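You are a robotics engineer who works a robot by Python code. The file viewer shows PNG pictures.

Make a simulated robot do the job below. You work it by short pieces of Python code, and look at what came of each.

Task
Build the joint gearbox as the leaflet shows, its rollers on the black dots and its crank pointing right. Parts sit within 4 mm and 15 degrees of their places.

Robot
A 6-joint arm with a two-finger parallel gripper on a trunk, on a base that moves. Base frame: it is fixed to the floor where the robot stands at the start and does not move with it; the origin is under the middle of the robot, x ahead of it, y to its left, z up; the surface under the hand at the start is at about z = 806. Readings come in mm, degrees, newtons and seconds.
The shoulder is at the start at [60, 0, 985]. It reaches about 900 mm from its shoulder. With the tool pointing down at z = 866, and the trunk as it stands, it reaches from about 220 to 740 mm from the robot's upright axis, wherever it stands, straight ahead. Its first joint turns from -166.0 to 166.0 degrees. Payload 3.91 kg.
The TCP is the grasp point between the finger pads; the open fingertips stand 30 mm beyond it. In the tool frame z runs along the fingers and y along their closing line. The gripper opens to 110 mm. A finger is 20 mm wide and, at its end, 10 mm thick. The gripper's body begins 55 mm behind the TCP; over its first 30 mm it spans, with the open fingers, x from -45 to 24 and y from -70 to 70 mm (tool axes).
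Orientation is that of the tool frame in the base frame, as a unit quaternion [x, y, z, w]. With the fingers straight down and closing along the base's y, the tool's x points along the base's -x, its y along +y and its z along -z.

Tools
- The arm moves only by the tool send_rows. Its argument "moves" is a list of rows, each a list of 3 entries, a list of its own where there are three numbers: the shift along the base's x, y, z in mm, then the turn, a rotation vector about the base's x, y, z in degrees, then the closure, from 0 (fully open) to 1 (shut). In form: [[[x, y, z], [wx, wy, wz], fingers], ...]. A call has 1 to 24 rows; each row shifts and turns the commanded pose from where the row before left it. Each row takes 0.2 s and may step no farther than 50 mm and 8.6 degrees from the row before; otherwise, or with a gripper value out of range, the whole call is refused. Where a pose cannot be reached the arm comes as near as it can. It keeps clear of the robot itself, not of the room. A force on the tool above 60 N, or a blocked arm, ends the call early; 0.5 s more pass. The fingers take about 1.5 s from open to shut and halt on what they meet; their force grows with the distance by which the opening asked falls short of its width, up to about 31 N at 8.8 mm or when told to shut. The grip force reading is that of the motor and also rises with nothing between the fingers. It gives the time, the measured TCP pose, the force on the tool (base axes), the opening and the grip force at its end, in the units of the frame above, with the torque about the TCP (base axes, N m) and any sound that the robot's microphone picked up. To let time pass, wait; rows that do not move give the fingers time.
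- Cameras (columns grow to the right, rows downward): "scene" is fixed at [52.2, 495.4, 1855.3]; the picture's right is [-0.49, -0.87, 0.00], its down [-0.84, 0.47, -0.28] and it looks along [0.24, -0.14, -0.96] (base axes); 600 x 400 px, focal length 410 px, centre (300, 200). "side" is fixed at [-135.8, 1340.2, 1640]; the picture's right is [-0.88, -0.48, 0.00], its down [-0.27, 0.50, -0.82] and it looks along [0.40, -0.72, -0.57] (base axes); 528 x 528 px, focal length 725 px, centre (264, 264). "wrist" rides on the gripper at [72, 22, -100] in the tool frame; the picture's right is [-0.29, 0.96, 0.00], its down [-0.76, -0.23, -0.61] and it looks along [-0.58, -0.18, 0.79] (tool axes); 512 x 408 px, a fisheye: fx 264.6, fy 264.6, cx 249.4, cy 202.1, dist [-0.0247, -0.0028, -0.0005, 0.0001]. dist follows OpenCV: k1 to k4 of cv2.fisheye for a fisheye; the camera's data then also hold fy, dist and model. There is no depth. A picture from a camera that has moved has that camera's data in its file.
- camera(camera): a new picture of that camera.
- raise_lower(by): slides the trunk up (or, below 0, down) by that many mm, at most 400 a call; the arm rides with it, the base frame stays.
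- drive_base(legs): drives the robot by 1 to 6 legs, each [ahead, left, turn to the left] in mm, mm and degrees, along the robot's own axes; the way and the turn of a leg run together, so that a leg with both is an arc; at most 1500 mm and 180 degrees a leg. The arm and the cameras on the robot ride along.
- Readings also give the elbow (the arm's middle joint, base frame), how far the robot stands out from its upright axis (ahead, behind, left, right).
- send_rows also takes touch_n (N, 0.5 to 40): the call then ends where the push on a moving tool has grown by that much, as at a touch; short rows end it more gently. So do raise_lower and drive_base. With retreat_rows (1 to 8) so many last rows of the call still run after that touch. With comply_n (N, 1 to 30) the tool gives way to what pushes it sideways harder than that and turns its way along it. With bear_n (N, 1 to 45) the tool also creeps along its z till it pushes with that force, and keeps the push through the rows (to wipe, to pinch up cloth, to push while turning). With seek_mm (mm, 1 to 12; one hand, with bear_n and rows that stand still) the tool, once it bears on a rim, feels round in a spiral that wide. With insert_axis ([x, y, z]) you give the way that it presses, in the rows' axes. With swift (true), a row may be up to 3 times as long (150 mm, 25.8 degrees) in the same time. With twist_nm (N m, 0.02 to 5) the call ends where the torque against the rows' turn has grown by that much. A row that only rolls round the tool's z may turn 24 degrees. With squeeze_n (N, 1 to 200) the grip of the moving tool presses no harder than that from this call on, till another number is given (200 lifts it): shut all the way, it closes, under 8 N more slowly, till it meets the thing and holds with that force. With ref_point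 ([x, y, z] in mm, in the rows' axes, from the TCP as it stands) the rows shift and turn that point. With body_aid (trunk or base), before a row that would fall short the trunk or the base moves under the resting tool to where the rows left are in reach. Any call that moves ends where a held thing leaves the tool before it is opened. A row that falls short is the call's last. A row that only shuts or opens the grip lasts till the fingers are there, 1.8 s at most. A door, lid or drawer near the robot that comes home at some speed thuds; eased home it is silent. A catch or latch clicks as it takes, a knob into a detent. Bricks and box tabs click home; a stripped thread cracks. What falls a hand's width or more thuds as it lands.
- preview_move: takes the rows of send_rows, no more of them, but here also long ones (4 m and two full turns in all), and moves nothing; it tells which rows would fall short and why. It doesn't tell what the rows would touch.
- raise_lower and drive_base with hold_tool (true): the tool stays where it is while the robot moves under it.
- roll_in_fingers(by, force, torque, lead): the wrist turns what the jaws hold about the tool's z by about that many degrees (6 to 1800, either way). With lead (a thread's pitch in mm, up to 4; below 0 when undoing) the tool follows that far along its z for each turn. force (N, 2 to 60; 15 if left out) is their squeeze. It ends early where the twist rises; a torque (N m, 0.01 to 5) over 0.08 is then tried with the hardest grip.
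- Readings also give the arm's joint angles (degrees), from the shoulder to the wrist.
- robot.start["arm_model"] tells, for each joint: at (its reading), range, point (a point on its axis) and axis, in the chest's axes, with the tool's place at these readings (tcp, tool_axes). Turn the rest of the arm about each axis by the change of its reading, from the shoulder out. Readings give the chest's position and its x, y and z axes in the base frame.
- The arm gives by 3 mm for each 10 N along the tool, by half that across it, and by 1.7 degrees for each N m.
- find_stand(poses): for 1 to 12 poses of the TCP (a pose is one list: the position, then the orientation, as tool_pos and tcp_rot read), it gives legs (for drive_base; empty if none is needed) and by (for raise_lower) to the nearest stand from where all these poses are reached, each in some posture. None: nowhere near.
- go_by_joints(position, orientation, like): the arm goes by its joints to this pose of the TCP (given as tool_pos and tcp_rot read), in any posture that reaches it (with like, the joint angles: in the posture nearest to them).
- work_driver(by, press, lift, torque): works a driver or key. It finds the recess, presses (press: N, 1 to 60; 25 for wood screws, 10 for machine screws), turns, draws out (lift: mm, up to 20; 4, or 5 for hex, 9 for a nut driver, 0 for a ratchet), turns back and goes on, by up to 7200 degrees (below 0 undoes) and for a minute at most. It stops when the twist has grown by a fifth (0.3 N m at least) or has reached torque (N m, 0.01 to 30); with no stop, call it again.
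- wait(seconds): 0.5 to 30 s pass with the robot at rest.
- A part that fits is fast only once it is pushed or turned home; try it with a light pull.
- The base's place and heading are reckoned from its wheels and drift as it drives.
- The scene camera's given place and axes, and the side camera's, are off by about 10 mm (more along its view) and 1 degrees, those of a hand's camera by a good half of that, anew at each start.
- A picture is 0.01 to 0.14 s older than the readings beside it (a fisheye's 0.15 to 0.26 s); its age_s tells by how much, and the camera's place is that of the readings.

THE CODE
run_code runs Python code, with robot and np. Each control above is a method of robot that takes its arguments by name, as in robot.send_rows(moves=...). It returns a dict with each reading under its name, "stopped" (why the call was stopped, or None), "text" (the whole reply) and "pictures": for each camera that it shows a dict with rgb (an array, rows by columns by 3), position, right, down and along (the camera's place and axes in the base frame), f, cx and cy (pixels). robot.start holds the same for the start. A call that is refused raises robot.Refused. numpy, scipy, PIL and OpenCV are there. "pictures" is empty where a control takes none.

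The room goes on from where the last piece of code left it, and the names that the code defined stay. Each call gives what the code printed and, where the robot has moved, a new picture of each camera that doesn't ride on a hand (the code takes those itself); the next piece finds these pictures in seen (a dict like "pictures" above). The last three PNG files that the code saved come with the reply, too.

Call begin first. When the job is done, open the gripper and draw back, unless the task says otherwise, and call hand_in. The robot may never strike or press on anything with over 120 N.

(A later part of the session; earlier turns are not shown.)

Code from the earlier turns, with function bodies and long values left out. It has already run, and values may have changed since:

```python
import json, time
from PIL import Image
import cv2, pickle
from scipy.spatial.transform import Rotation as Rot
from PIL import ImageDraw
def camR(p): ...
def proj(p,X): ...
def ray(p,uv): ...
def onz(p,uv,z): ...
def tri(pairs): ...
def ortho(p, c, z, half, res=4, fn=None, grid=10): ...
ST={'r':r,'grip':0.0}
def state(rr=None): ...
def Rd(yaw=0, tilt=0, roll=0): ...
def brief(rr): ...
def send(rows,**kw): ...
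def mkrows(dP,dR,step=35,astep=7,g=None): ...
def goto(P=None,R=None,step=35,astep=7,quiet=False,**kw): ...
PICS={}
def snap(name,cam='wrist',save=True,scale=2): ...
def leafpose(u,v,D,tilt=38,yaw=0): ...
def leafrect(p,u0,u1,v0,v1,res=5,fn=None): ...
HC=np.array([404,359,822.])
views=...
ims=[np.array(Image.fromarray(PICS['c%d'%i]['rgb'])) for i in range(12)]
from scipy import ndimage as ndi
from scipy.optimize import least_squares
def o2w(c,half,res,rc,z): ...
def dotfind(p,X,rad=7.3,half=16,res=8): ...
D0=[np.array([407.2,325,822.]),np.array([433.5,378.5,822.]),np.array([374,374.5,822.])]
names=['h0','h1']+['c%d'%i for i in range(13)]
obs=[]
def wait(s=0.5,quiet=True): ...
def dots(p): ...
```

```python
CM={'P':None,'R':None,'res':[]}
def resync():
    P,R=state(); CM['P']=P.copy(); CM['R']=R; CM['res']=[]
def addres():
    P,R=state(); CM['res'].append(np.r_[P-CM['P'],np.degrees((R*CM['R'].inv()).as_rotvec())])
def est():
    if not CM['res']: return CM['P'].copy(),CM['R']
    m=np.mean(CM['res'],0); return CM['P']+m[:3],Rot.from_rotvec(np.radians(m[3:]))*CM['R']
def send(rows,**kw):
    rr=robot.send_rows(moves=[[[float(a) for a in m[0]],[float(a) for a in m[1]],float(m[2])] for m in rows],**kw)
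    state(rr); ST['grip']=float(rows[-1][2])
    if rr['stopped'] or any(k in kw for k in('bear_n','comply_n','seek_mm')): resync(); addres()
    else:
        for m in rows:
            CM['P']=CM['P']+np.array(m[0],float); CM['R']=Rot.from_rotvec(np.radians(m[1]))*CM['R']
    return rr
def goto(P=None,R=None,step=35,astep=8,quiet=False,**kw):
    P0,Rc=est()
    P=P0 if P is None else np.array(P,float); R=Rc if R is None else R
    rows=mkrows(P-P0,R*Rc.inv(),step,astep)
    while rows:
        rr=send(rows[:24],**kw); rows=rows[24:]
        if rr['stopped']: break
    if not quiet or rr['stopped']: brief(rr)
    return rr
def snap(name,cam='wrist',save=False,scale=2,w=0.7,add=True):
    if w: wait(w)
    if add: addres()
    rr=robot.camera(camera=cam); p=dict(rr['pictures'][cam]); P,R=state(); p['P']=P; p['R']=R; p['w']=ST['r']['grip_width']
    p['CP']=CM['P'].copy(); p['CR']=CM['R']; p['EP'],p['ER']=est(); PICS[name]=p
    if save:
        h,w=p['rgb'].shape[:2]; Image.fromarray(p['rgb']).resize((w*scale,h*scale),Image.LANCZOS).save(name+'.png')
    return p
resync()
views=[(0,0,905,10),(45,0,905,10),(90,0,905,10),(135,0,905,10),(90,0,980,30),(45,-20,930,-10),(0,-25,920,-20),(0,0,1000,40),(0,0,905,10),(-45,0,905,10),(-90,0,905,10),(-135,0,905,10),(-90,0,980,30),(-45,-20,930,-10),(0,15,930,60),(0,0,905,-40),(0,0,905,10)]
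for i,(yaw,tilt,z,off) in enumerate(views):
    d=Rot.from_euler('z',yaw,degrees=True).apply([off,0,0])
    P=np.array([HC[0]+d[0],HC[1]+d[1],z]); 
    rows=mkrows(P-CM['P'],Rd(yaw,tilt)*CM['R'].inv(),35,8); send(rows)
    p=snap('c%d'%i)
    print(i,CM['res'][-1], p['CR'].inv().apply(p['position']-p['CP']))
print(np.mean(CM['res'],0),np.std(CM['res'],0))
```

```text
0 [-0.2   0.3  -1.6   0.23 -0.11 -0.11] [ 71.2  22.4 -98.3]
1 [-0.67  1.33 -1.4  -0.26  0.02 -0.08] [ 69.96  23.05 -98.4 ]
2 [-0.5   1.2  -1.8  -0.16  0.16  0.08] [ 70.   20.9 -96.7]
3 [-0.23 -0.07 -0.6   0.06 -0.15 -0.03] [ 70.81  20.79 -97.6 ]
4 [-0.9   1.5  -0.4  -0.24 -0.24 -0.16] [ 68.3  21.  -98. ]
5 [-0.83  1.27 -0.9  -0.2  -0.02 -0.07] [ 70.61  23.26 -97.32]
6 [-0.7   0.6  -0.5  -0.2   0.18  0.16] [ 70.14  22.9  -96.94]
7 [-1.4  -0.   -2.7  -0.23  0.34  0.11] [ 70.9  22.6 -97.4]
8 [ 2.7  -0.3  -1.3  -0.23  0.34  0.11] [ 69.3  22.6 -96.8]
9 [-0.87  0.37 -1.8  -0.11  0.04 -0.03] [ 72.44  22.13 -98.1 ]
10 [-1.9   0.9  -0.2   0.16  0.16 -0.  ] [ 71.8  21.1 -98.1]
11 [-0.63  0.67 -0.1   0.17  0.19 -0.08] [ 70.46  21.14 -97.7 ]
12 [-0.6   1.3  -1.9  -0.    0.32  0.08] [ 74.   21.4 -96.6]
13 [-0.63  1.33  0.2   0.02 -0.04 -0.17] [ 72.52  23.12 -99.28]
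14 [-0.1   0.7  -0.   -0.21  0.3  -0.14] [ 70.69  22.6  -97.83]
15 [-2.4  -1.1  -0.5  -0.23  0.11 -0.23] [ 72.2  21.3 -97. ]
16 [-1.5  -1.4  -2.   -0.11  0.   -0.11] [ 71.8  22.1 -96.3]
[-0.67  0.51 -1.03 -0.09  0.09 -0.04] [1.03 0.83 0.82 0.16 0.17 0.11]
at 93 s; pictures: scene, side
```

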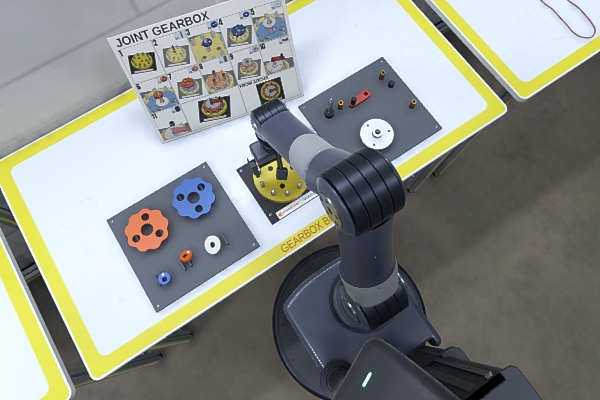

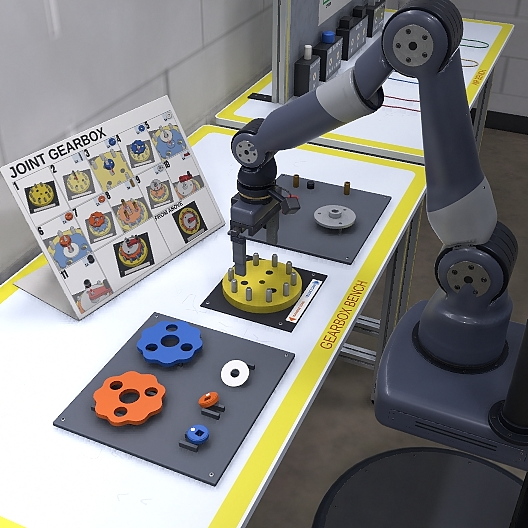

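```python
names=['c%d'%i for i in range(17)]
mres=np.mean(CM['res'],0)
for n in names:
    p=PICS[n]; p['EP']=p['CP']+mres[:3]; p['ER']=Rot.from_rotvec(np.radians(mres[3:]))*p['CR']
Rc0=Rot.from_matrix(np.mean([PICS[n]['ER'].inv().as_matrix()@camR(PICS[n]).T for n in names],0))
tc0=np.mean([PICS[n]['ER'].inv().apply(PICS[n]['position']-PICS[n]['EP']) for n in names],0)
print(tc0,Rc0.as_matrix().T)
HE={'t':tc0.copy(),'R':Rc0,'f':264.6,'cx':249.4,'cy':202.1}
def camat(p,P=None,R=None,he=None):
    he=he or HE
    P=p['EP'] if P is None else P; R=p['ER'] if R is None else R
    M=(R*he['R']).as_matrix()
    q=dict(p); q.update(position=P+R.apply(he['t']),right=M[:,0],down=M[:,1],along=M[:,2],f=he['f'],cx=he['cx'],cy=he['cy']); return q
obs=[]
for n in names:
    for j,X in enumerate(D0):
        b=dotfind(PICS[n],X)
        if b: obs.append((n,j,b[0]))
def unpack(x): return dict(t=tc0+x[:3],R=Rc0*Rot.from_rotvec(np.radians(x[3:6])),f=264.6,cx=249.4,cy=202.1), x[6:].reshape(-1,3)
def fres(x):
    he,X=unpack(x); cams={n:camat(PICS[n],he=he) for n in names}
    return np.concatenate([proj(cams[n],X[j])-uv for n,j,uv in obs])
sol=least_squares(fres,np.r_[np.zeros(6),np.ravel(D0)])
print(sol.x[:6],sol.x[6:].reshape(-1,3),np.sqrt(np.mean(sol.fun**2)))
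for (n,j,uv),e in zip(obs,sol.fun.reshape(-1,2)): print(n,j,e,end=' | ')
HE,DOTS=unpack(sol.x)
```

```text
[ 70.83  21.65 -98.55] [[-0.29  0.96  0.  ]
 [-0.76 -0.23 -0.61]
 [-0.58 -0.18  0.79]]
[-0.86 -2.91  2.93  0.38  0.17 -0.55] [[404.44 322.91 823.39]
 [429.59 375.57 823.43]
 [371.5  371.1  823.67]] 0.7177663923539778
c0 0 [1.15 0.21] | c0 1 [0.98 0.67] | c0 2 [1.35 0.29] | c1 0 [ 0.32 -0.79] | c1 1 [-0.02 -0.49] | c1 2 [-0.02 -0.61] | c2 0 [-0.43  0.7 ] | c2 1 [-0.16  0.72] | c2 2 [-0.53  0.83] | c3 0 [ 0.13 -0.49] | c3 1 [ 0.26 -0.45] | c3 2 [-0.    0.06] | c4 0 [0.55 0.46] | c4 1 [0.72 0.37] | c4 2 [0.26 0.32] | c5 0 [0.97 0.04] | c5 1 [0.85 0.29] | c5 2 [0.94 0.11] | c6 0 [ 0.03 -0.44] | c6 1 [ 0.21 -0.68] | c6 2 [-0.  -0.7] | c7 0 [-0.32 -0.46] | c7 1 [-0.81 -0.58] | c7 2 [-0.74 -0.11] | c8 0 [0.31 1.6 ] | c8 1 [-0.    1.41] | c8 2 [0.06 1.69] | c9 0 [ 0.29 -0.09] | c9 1 [ 0.28 -0.59] | c9 2 [ 0.56 -0.63] | c10 0 [ 0.04 -0.21] | c10 1 [-0.23 -0.71] | c10 2 [-0.18 -0.38] | c11 0 [0.48 0.21] | c11 1 [ 0.43 -0.02] | c11 2 [0.24 0.43] | c12 0 [-0.26 -0.19] | c12 1 [-0.55 -0.16] | c12 2 [-0.13 -0.21] | c13 0 [0.82 0.38] | c13 1 [1.2  0.13] | c13 2 [ 0.94 -0.3 ] | c14 0 [ 0.39 -0.28] | c14 1 [0.09 0.01] | c15 0 [-2.    0.39] | c15 1 [-1.89  0.55] | c15 2 [-2.15  0.08] | c16 0 [-1.21 -0.93] | c16 1 [-1.62 -0.81] | c16 2 [-1.62 -0.79] |
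at 93 s; pictures: none, as the robot has not moved
```

```python
def valid_mask(p,uv):
    u,v=uv[...,0],uv[...,1]
    return (u>3)&(u<508)&(v>3)&(v<404)&(np.hypot(u-249.4,v-202.1)<272)
def edges(p,X,N,rng=2.0,chan=None,sign=0,step=0.1,sig=0.25):
    s=np.arange(-rng-0.5,rng+0.5+1e-6,step)
    Q=X[:,None,:]+s[None,:,None]*N[:,None,:]
    uv=proj(p,Q).astype(np.float32)
    im=p['rgb'].astype(np.float32)
    pr=np.stack([ndi.map_coordinates(im[...,k],[uv[...,1],uv[...,0]],order=1,mode='nearest') for k in range(3)],-1)
    g=ndi.gaussian_filter1d(pr,sig/step,axis=1,order=1)/step
    if chan is None: G=np.linalg.norm(g,axis=2)
    else:
        G=g@np.array(chan,float); G=G*sign if sign else np.abs(G)
    k0=int(0.5/step); Gi=G[:,k0:-k0]; i=np.argmax(Gi,1)+k0; r=np.arange(len(X))
    # centroid round the peak
    pk=G[r,i]; W=np.clip(G-0.6*pk[:,None],0,None)*(np.abs(s[None]-s[i][:,None])<0.9)
    so=(W*s).sum(1)/np.maximum(W.sum(1),1e-9)
    ok=valid_mask(p,uv).all(1)&(i>k0)&(i<len(s)-k0-1)
    return proj(p,X+so[:,None]*N),pk,ok,so
def circ(c,r,n=36,a0=0,a1=360):
    a=np.radians(np.linspace(a0,a1,n,endpoint=False)); N=np.stack([np.cos(a),np.sin(a),0*a],-1)
    return np.array(c,float)+r*N,N
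def overlay(p,curves,fn=None,scale=4,box=None,gain=1.0,dots=()):
    im=p['rgb']
    if box is None:
        uv=np.vstack([proj(p,c) for c in curves]); lo=np.maximum(uv.min(0)-15,0).astype(int); hi=np.minimum(uv.max(0)+15,[im.shape[1],im.shape[0]]).astype(int); box=(lo[0],lo[1],hi[0],hi[1])
    cr=np.clip(im[box[1]:box[3],box[0]:box[2]]*float(gain),0,255).astype(np.uint8)
    I=Image.fromarray(cr).resize((cr.shape[1]*scale,cr.shape[0]*scale),Image.BICUBIC); d=ImageDraw.Draw(I)
    for c in curves:
        uv=(proj(p,c)-np.array(box[:2])+0.5)*scale
        for u,v in uv: d.ellipse([u-1,v-1,u+1,v+1],fill=(0,255,0))
    for u,v in dots:
        u=(u-box[0]+.5)*scale; v=(v-box[1]+.5)*scale; d.ellipse([u-1,v-1,u+1,v+1],fill=(255,0,255))
    if fn: I.save(fn)
    return I
c=DOTS.mean(0); print(c,np.linalg.norm(DOTS-c,axis=1),np.degrees(np.arctan2(*(DOTS-c)[:,1::-1].T)))
# housing: cx,cy,z,phase(dir of 'right'),Rdot,rdot,Rrim,rbore,Rpin,hpin,rtop
HM=dict(x=c[0],y=c[1],z=c[2],ph=-85.6,Rd=34.,rd=7.25,Rr=76.,rb=6.,Rp=61.,hp=27.,rt=4.2)
def hcirc(H):
    out=[('rim',np.array([H['x'],H['y'],H['z']]),H['Rr']),('bore',np.array([H['x'],H['y'],H['z']]),H['rb'])]
    for k in range(3):
        a=np.radians(H['ph']+120*k); out.append(('dot',np.array([H['x']+H['Rd']*np.cos(a),H['y']+H['Rd']*np.sin(a),H['z']]),H['rd']))
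    for k in range(10):
        a=np.radians(H['ph']+36*k); out.append(('pin',np.array([H['x']+H['Rp']*np.cos(a),H['y']+H['Rp']*np.sin(a),H['z']+H['hp']]),H['rt']))
    return out
overlay(camat(PICS['c1']),[circ(c,r,int(max(16,r*2)))[0] for k,c,r in hcirc(HM)],'o.png',5);
overlay(camat(PICS['c6']),[circ(c,r,int(max(16,r*2)))[0] for k,c,r in hcirc(HM)],'o2.png',5);
```

```text
[401.85 356.53 823.5 ] [33.72 33.65 33.66] [-85.58  34.46 154.34]
at 93 s; pictures: o.png, o2.png
```

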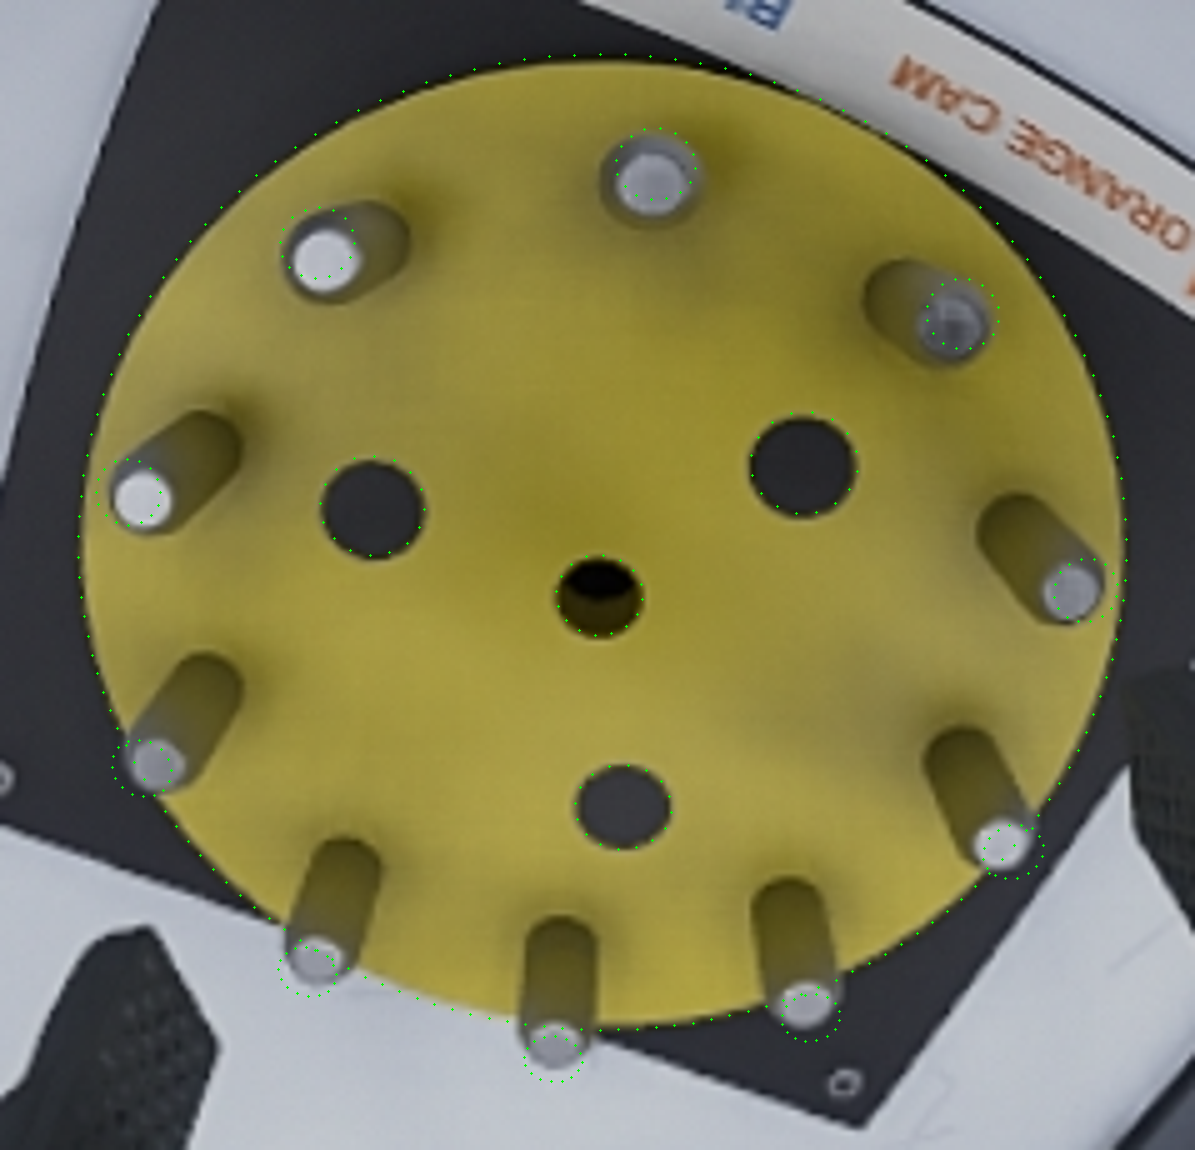

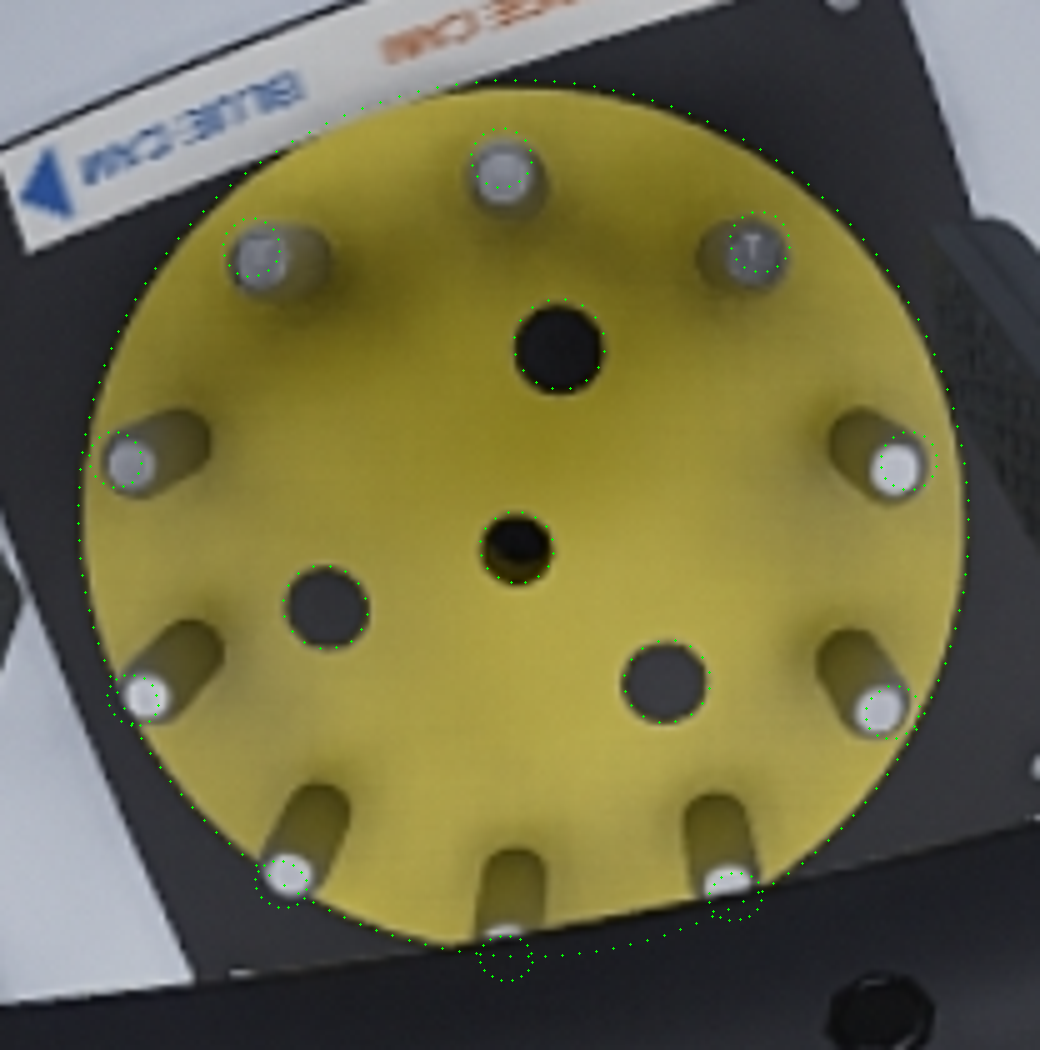

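```python
def gripmask(w,margin=1.5):
    # picture mask of the fingers and the gripper's body
    m=np.zeros((408,512),np.uint8)
    cv2.fillPoly(m,[np.array([(0,408),(60,340),(76,283),(100,283),(150,287),(260,272),(400,240),(425,218),(455,215),(475,240),(512,330),(512,408)],np.int32)],1)
    q=camat({'model':'fisheye','dist':PICS['c0']['dist']},np.zeros(3),Rot.identity())
    for s in(-1,1):
        pts=np.array([[x,s*(w/2+y),z] for x in(-10-margin,10+margin) for (y,z) in[(-margin,30+margin),(10+margin,30+margin),(-margin,0),(16,0),(-margin,-25),(18,-25),(-margin,-55),(20,-55)]])
        cv2.fillConvexPoly(m,cv2.convexHull(proj(q,pts).astype(np.int32)),1)
    return m>0
def inmask(m,uv):
    u=np.clip(np.round(uv[...,0]).astype(int),0,511); v=np.clip(np.round(uv[...,1]).astype(int),0,407); return m[v,u]
YEL=[.5,.5,-1]
def housing_edges(q,H,rng,mask,kinds=('rim','bore','dot','pin')):
    out=[]
    for i,(k,c,r) in enumerate(hcirc(H)):
        if k not in kinds: continue
        X,N=circ(c,r,{'rim':120,'bore':16,'dot':20,'pin':12}[k])
        if k=='rim':
            uv,pk,ok,so=edges(q,X,N,rng,YEL,-1); ok&=pk>20
            ok&=((q['position']-X)*N).sum(1)<0
        elif k=='pin': uv,pk,ok,so=edges(q,X,N,min(rng,1.5),[.1,.2,.7],-1); ok&=pk>18
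        else: uv,pk,ok,so=edges(q,X,N,rng,[.5,.5,-.5],1); ok&=pk>15
        ok&=~inmask(mask,uv)
        if ok.sum(): out.append((i,uv[ok]))
    return out
def circres(q,E,C):
    return np.concatenate([np.linalg.norm(onz(q,uv,C[i][1][2])[:,:2]-C[i][1][:2],axis=1)-C[i][2] for i,uv in E])
HM.update(Rd=33.7,Rr=75,Rp=60,hp=26,rt=3.8)
M110=gripmask(110)
hk=list(HM.keys()); nv=len(names)
x=np.r_[HE['t']-tc0,np.degrees((Rc0.inv()*HE['R']).as_rotvec()),0,0,0,[HM[k] for k in hk],np.zeros(nv*6)]
def unp(x):
    he=dict(t=tc0+x[:3],R=Rc0*Rot.from_rotvec(np.radians(x[3:6])),f=264.6+x[6],cx=249.4+x[7],cy=202.1+x[8])
    H=dict(zip(hk,x[9:9+len(hk)])); D=x[9+len(hk):].reshape(-1,6)
    return he,H,D
def vcam(p,d,he=None): return camat(p,p['EP']+d[:3],Rot.from_rotvec(np.radians(d[3:]))*p['ER'],he)
from scipy.sparse import lil_matrix
t0=time.time()
for it,rng in enumerate((2.5,1.5,1.0)):
    he,H,D=unp(x)
    E=[housing_edges(vcam(PICS[n],D[i],he),H,rng,M110) for i,n in enumerate(names)]
    def f(x):
        he,H,D=unp(x); C=hcirc(H)
        rs=[circres(vcam(PICS[n],D[i],he),E[i],C)/0.25 for i,n in enumerate(names)]
        rs=[r/np.sqrt(np.sqrt(1+r**2)) for r in rs]
        return np.concatenate(rs+[(D/np.array([.5,.5,.5,.12,.12,.12])).ravel(),x[6:9]/0.3])
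    ns=[sum(len(uv) for i,uv in e) for e in E]; S=lil_matrix((sum(ns)+nv*6+3,len(x)),dtype=int); a=0; ng=9+len(hk)
    for i,n_ in enumerate(ns): S[a:a+n_,:ng]=1; S[a:a+n_,ng+6*i:ng+6*i+6]=1; a+=n_
    for j in range(nv*6): S[a+j,ng+j]=1
    for j in range(3): S[a+nv*6+j,6+j]=1
    sol=least_squares(f,x,jac_sparsity=S,x_scale='jac',max_nfev=25,tr_options=dict(atol=1e-10,btol=1e-10)); x=sol.x
    print(it,time.time()-t0,np.sqrt(np.mean(sol.fun**2)),sum(ns))
he,H,D=unp(x); print(x[:9]); print({k:round(v,2) for k,v in H.items()}); print(D); print(he['t'])
```

```text
0 30.67033338546753 0.6221849327034313 4431
1 54.746315479278564 0.586684666687884 4715
2 72.458909034729 0.5728882988684163 4729
[ 1.45 -2.38  5.1  -0.51  0.39 -0.6   0.12  0.64  0.45]
{'x': np.float64(401.88), 'y': np.float64(356.73), 'z': np.float64(823.41), 'ph': np.float64(-85.47), 'Rd': np.float64(33.49), 'rd': np.float64(7.18), 'Rr': np.float64(74.84), 'rb': np.float64(5.87), 'Rp': np.float64(59.09), 'hp': np.float64(24.61), 'rt': np.float64(3.59)}
[[ 0.39  0.28  0.55  0.32 -0.2  -0.13]
 [-0.23  0.14 -0.08 -0.04 -0.12 -0.1 ]
 [ 0.55  0.73  0.12  0.12 -0.01  0.08]
 [ 0.05 -0.15  0.27  0.21  0.03 -0.11]
 [-0.72  0.17 -0.8  -0.11 -0.06  0.12]
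 [-0.32  0.6  -0.19  0.13 -0.09 -0.06]
 [-0.11  0.12 -0.41 -0.03  0.1   0.13]
 [-0.73 -0.39 -2.04  0.08  0.25  0.1 ]
 [ 1.53 -0.27  0.29  0.04  0.1   0.09]
 [ 0.1   0.35  0.35  0.01 -0.02  0.01]
 [ 0.14  0.09  0.66  0.25  0.1   0.1 ]
 [ 0.14 -0.49  0.67  0.25  0.15 -0.  ]
 [ 0.08  0.72 -0.4   0.19  0.04  0.07]
 [ 0.22  0.47  1.1   0.15 -0.18 -0.03]
 [-0.28  0.17  0.59  0.03  0.06 -0.11]
 [-0.2  -1.59 -0.08  0.04 -0.24 -0.1 ]
 [-0.62 -0.94 -0.6   0.02 -0.17 -0.11]]
[ 72.28  19.27 -93.45]
at 93 s; pictures: none, as the robot has not moved
```

```python
def rayc(uv):
    x=(uv[...,0]-249.4)/264.6; y=(uv[...,1]-202.1)/264.6; td=np.hypot(x,y); th=td.copy(); k=PICS['c0']['dist']
    for i in range(8): th=td/(1+k[0]*th**2+k[1]*th**4+k[2]*th**6+k[3]*th**8)
    s=np.sin(th)/np.maximum(td,1e-9); return np.stack([x*s,y*s,np.cos(th)],-1)
def pack(E): return np.concatenate([np.full(len(uv),i) for i,uv in E]),rayc(np.vstack([uv for i,uv in E]))
def cres(q,Ep,Cc,Cr):
    idx,rc=Ep; d=rc@camR(q); c=Cc[idx]; t=(c[:,2]-q['position'][2])/d[:,2]
    return np.linalg.norm(q['position'][:2]+d[:,:2]*t[:,None]-c[:,:2],axis=1)-Cr[idx]
def harr(H):
    C=hcirc(H); return np.array([c[1] for c in C]),np.array([c[2] for c in C])
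x[6:9]=0
ng=9+len(hk); free=[0,1,2,3,4,5]+list(range(9,ng))
sigD=np.array([.7,.7,.7,.14,.14,.14])
for outer in range(3):
    he,H,D=unp(x)
    EP=[pack(housing_edges(vcam(PICS[n],D[i],he),H,1.2,M110)) for i,n in enumerate(names)]
    def rv(x,i):
        he,H,D=unp(x); return cres(vcam(PICS[names[i]],D[i],he),EP[i],*harr(H))
    for it in range(4):
        A=np.zeros((len(x),len(x))); b=np.zeros(len(x)); allr=[]
        for i in range(nv):
            r0=rv(x,i); allr.append(r0); idx=free+list(range(ng+6*i,ng+6*i+6)); J=[]
            for j in idx:
                y=x.copy(); y[j]+=1e-4; J.append((rv(y,i)-r0)/1e-4)
            J=np.array(J).T; w=1/0.4**2/(1+(r0/0.25)**2)
            A[np.ix_(idx,idx)]+=J.T@(J*w[:,None]); b[idx]+=J.T@(w*r0)
        wp=np.r_[np.zeros(6),1e6,1e6,1e6,np.zeros(len(hk)),np.tile(1/sigD**2,nv)]
        A+=np.diag(wp); b+=wp*x; dx=-np.linalg.solve(A,b); x+=dx
    print(np.abs(dx).max(),np.median(np.abs(np.concatenate(allr))))
he,H,D=unp(x); print(x[:9]); print({k:round(float(v),2) for k,v in H.items()}); print(D); print(he['t']); print('sd',np.sqrt(np.diag(np.linalg.inv(A)))[:ng])
HE=he; HM=H
q=camat(PICS['c0'],np.zeros(3),Rot.identity())
cur=[np.array([[xx,s*(55+yy),30] for xx,yy in [(a,0) for a in np.linspace(-10,10,11)]+[(a,10) for a in np.linspace(-10,10,11)]]+[[xx,s*55,zz] for xx in(-10,10) for zz in np.linspace(-20,30,21)]) for s in(-1,1)]
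overlay(q,cur,'o.png',4,gain=1.8);
```

```text
0.027462426509101433 0.0891507925157442
0.005931604824563315 0.09409497175976789
0.00047619174448523897 0.09383324362258172
[ 1.8  -2.38  5.1  -0.43  0.28 -0.63  0.    0.    0.  ]
{'x': 401.87, 'y': 356.67, 'z': 822.56, 'ph': -85.44, 'Rd': 33.66, 'rd': 7.21, 'Rr': 75.21, 'rb': 5.9, 'Rp': 59.38, 'hp': 24.7, 'rt': 3.61}
[[ 0.45  0.36  0.44  0.26 -0.16 -0.12]
 [-0.22  0.1  -0.17 -0.03 -0.09 -0.09]
 [ 0.52  0.71  0.04  0.1  -0.01  0.07]
 [ 0.03 -0.17  0.19  0.18  0.03 -0.1 ]
 [-0.69  0.12 -0.54 -0.08 -0.04  0.12]
 [-0.27  0.62 -0.17  0.1  -0.07 -0.06]
 [-0.14  0.07 -0.46 -0.03  0.08  0.11]
 [-0.78 -0.33 -1.69  0.04  0.2   0.09]
 [ 1.49 -0.27  0.2   0.03  0.07  0.08]
 [ 0.12  0.32  0.26  0.02 -0.03  0.01]
 [ 0.12  0.11  0.56  0.21  0.08  0.09]
 [ 0.1  -0.46  0.61  0.19  0.11 -0.  ]
 [ 0.06  0.72 -0.17  0.15  0.03  0.07]
 [ 0.31  0.46  1.09  0.12 -0.14 -0.04]
 [-0.19  0.17  0.6   0.04  0.04 -0.09]
 [-0.36 -1.58 -0.1   0.01 -0.16 -0.1 ]
 [-0.56 -0.95 -0.69  0.02 -0.12 -0.1 ]]
[ 72.63  19.27 -93.45]
sd [0.38 0.33 1.08 0.05 0.13 0.18 0.   0.   0.   0.2  0.2  1.42 0.22 0.17 0.04 0.37 0.04 0.29 0.14 0.02]
at 93 s; pictures: o.png
```

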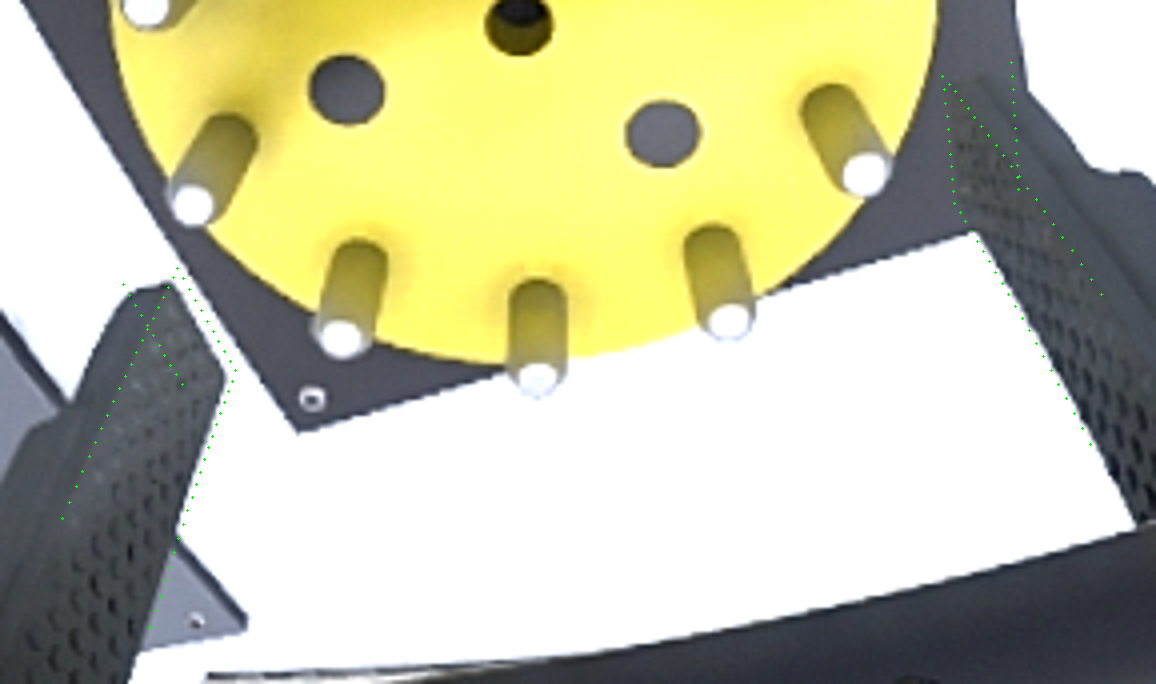

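```python
def W(n): return camat(PICS[n])
goto([440,300,970],Rd(0))
goto([500,130,960],Rd(0)); snap('r0',save=True)
goto([500,0,930],Rd(0)); snap('r1',save=True)
goto([400,40,930],Rd(0)); snap('r2',save=True)
```

```text
t94.9 pos [442.2 300.1 970.6] yaw/pitch/roll [-0.11 -0.   -0.11] F [-0.3, -0.5, 0.7] T [-0.02, -0.03, -0.02] w 110.0 gf 0.0 stop: None 
t96.5 pos [497.3 130.2 957.6] yaw/pitch/roll [-0.11  0.    0.  ] F [0.2, 0.0, 0.4] T [0.01, -0.05, 0.02] w 110.0 gf 0.1 stop: None 
t99.0 pos [499.9   0.4 931.9] yaw/pitch/roll [-0.11 -0.   -0.11] F [-0.2, -0.6, -0.5] T [0.02, -0.02, -0.04] w 110.0 gf 0.1 stop: None 
t101.6 pos [398.1  41.8 930.7] yaw/pitch/roll [-0.11 -0.   -0.11] F [0.1, -0.1, -0.3] T [0.0, 0.02, -0.01] w 110.0 gf 0.1 stop: None
at 102 s; pictures: scene, side, r0.png, r1.png, r2.png
```

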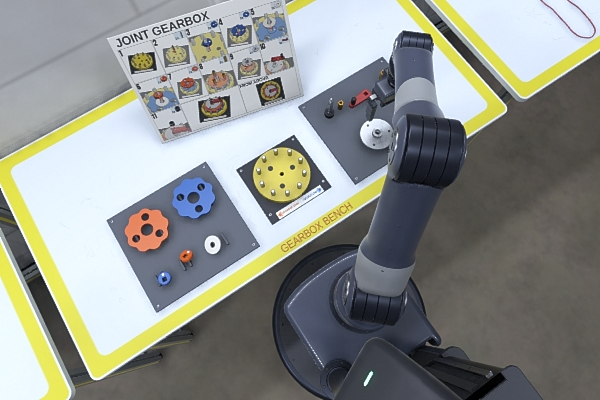

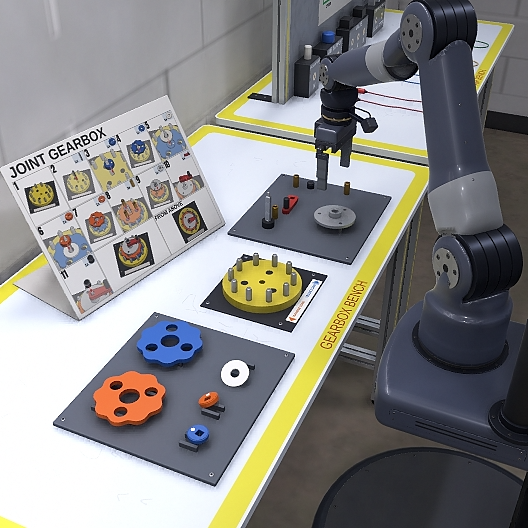

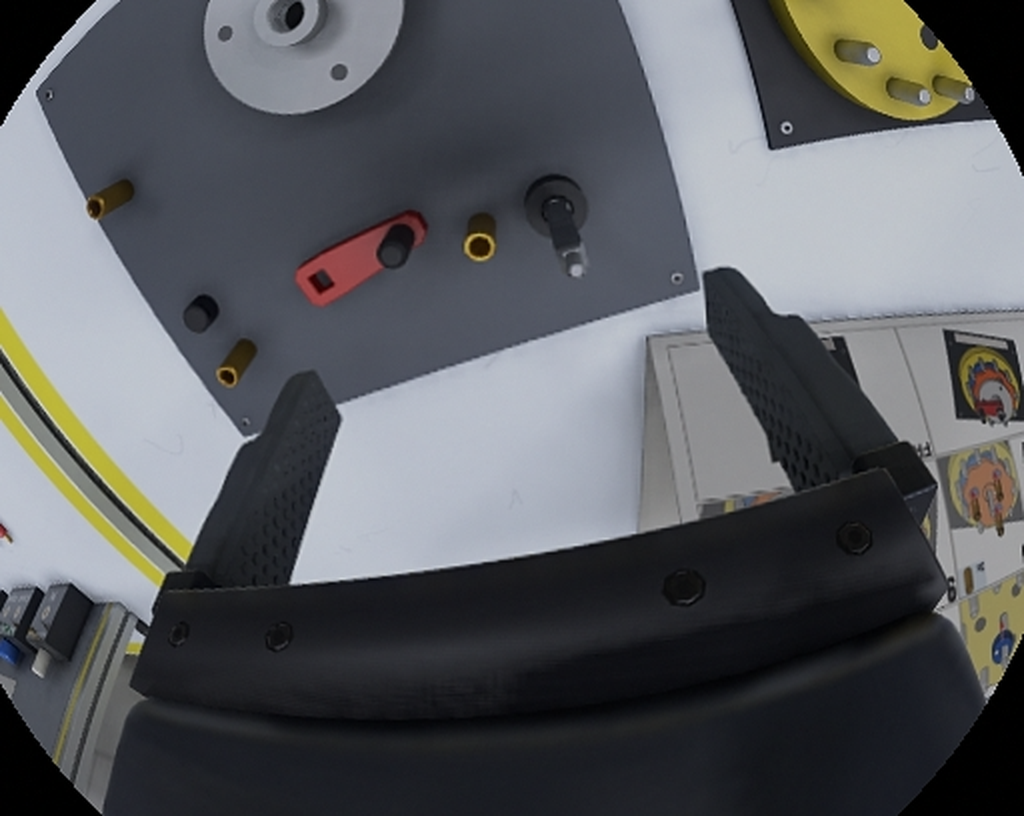

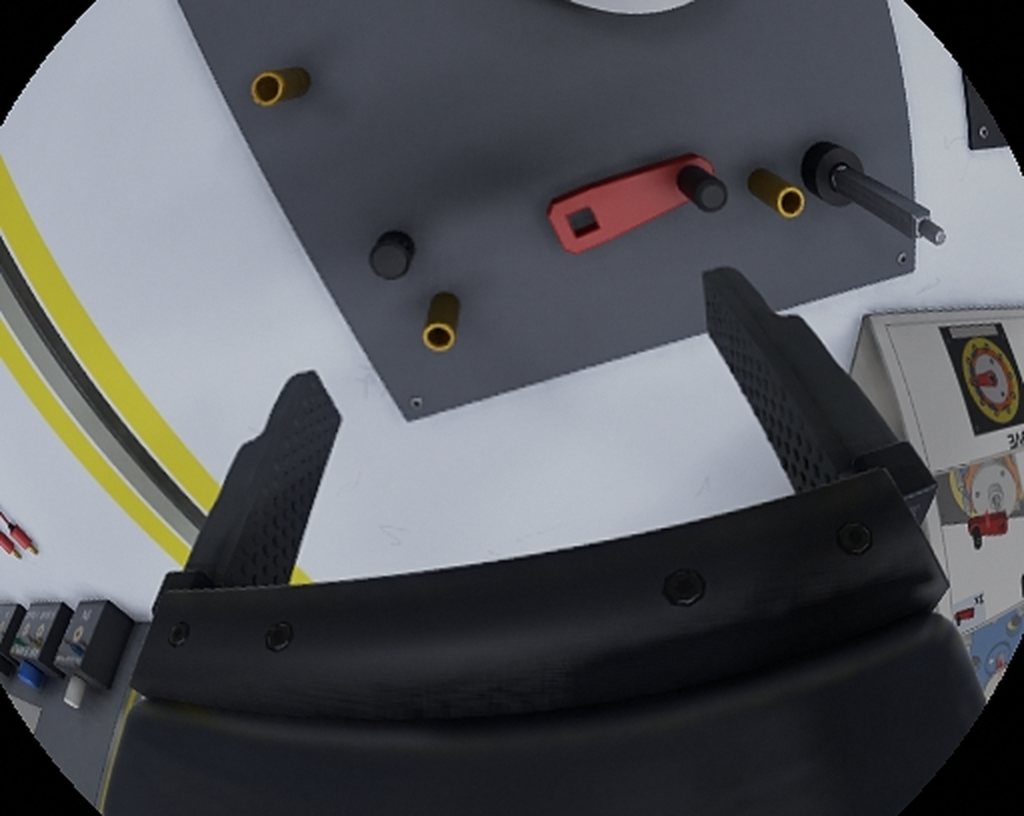

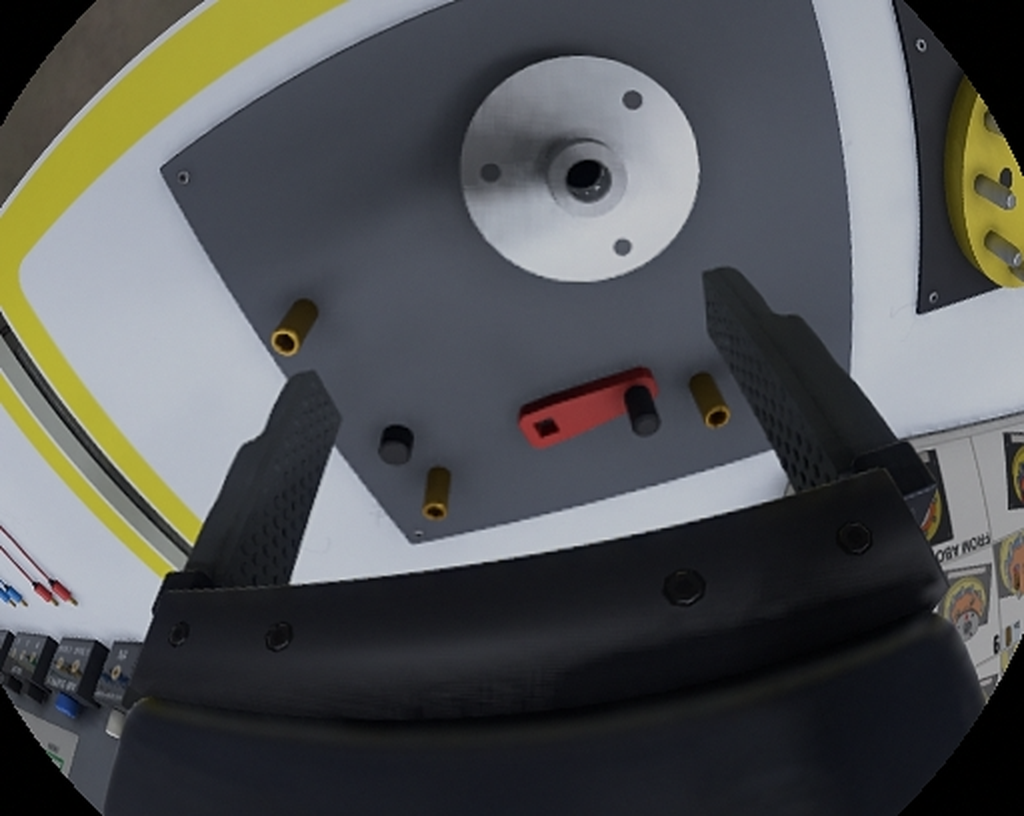

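```python
def T2(*a):  # name,u,v in the 2x pictures
    return tri([(W(a[i]),np.array([a[i+1],a[i+2]])/2-0.25) for i in range(0,len(a),3)])
print('shaft tip',T2('r0',576,270,'r1',939,237))
print('rollA',T2('r0',480,246,'r1',790,201,'r2',716,415))
print('rollB',T2('r0',228,377,'r1',439,336,'r2',435,511))
print('rollC',T2('r0',95,208,'r1',267,88,'r2',286,341))
print('cap',T2('r0',196,318,'r1',389,260,'r2',395,450))
print('knob',T2('r0',392,253,'r1',711,195,'r2',647,422))
print('sq',T2('r0',321,280,'r1',582,221,'r2',546,428))
print('screw',T2('r0',246,422,'r1',417,403,'r2',418,535))
print('screw',T2('r0',677,278,'r1',903,258))
print('flange dot',T2('r0',225,33,'r2',490,172)); print('flange dot',T2('r0',339,72,'r2',623,247))
print('flange hub',T2('r0',287,14,'r2',588,180))
def crop(n,box,scale=8,gain=1.5,fn=None):
    im=PICS[n]['rgb'][box[1]:box[3],box[0]:box[2]]; im=(255*np.clip(im/255*gain,0,1)**0.8).astype(np.uint8)
    I=Image.fromarray(im).resize((im.shape[1]*scale,im.shape[0]*scale),Image.BICUBIC)
    if fn: I.save(fn)
    return I
crop('r1',(360,55,490,135),10,fn='o.png'); crop('r0',(225,75,305,150),10,fn='o2.png');
```

```text
shaft tip (array([500.05, 153.87, 889.62]), [1.544751237652731, 1.5125645741512626])
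rollA (array([502.1 , 117.38, 835.46]), [1.2119613768658852, 1.4889736161549187, 0.21143321405837187])
rollB (array([527.01, -36.06, 836.72]), [1.4278758770092606, 1.7701789774657242, 0.21674904855253918])
rollC (array([406.99, -61.23, 837.98]), [0.9874414312977741, 0.6964822789051794, 0.7584572098807])
cap (array([493.74, -48.59, 819.51]), [1.0000576938427999, 0.8107466022497041, 0.7890119868497852])
knob (array([492.23,  81.16, 840.35]), [1.002574357651255, 1.0503212634275898, 0.6178485611104817])
sq (array([500.87,  32.63, 817.52]), [0.7611562098053547, 1.6161073805941877, 0.6012735609230663])
screw (array([576.05, -69.27, 808.86]), [0.7209388113538289, 1.3358078517836782, 0.5446798689294975])
screw (array([554.1 , 207.65, 806.89]), [1.2556778049473012, 1.2190146827605017])
flange dot (array([367.31,  43.24, 830.17]), [0.07237604949611795, 0.08552849224809606])
flange dot (array([409.46,  84.99, 830.17]), [0.08005405463566562, 0.08394391187570317])
flange hub (array([376.53,  76.37, 840.87]), [0.06386054578640861, 0.07219124675619885])
at 102 s; pictures: o.png, o2.png
```

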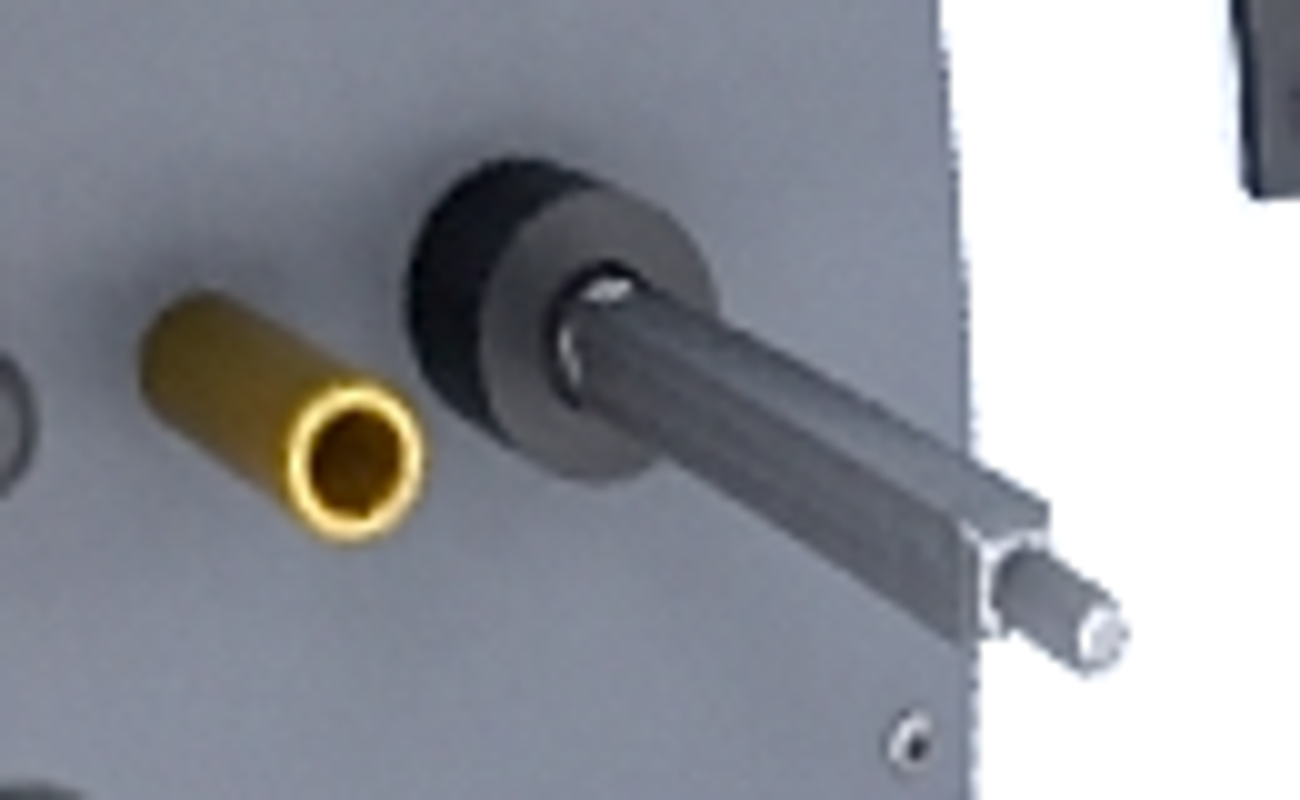

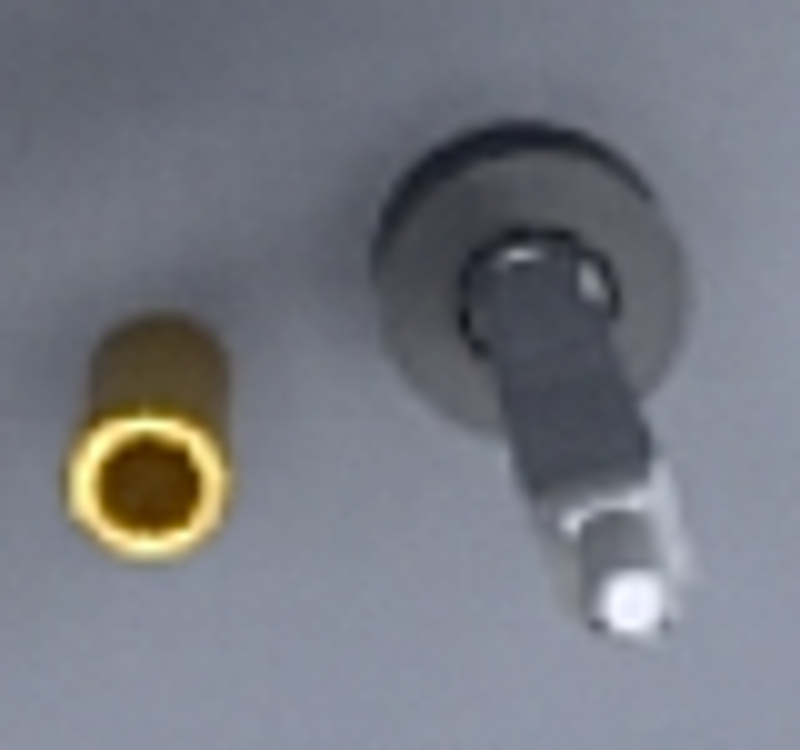

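```python
goto([400,40,980],Rd(0),quiet=True)
goto([420,400,980],Rd(0),quiet=True)
goto([460,650,940],Rd(0)); snap('q0',save=True)
goto([350,660,900],Rd(0)); snap('q1',save=True)
goto([330,660,900],Rd(70)); snap('q2',save=True)
print(ST['r']['text'])
```

```text
t108.5 pos [459.8 649.4 938.3] yaw/pitch/roll [-0.11 -0.   -0.23] F [-0.4, 0.8, 0.2] T [0.01, -0.04, -0.02] w 110.0 gf 0.0 stop: None 
t110.5 pos [348.2 658.5 899.9] yaw/pitch/roll [-0.11 -0.11 -0.23] F [-0.1, 0.5, 0.1] T [-0.01, -0.01, 0.0] w 110.0 gf 0.0 stop: None 
t113.5 pos [328.5 659.4 900. ] yaw/pitch/roll [69.96 -0.03 -0.16] F [-0.2, -0.7, 0.3] T [0.02, -0.01, 0.0] w 110.0 gf 0.0 stop: None 
clock: 114.2
tool_pos: [328.7, 659.3, 900.0]
tcp_rot: [-0.572, 0.82, -0.001, 0.001]
contact_force: [0.4, 0.3, 0.0]
mean force: [0.01, 0.13, 0.3]
torque: [-0.01, 0.0, 0.02]
grip_width: 110.0
finger_force: 0.1
joint angles: [-41.9, 33.1, 0.0, 88.4, -0.2, 58.4, -23.3]
elbow: [140.4, 461.6, 1305.1]
trunk travel left (down, up): [-425.0, 165.0]
robot x, y, heading: [-36.1, 335.3, 4.5]
stands out: [460.0, 296.0, 355.0, 296.0]
chest position: [-38.1, 335.4, 984.4]
chest axes: [[0.997, 0.0774, -0.0005], [-0.0774, 0.997, -0.0011], [0.0004, 0.0012, 1.0]]
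at 114 s; pictures: scene, side, q0.png, q1.png, q2.png
```

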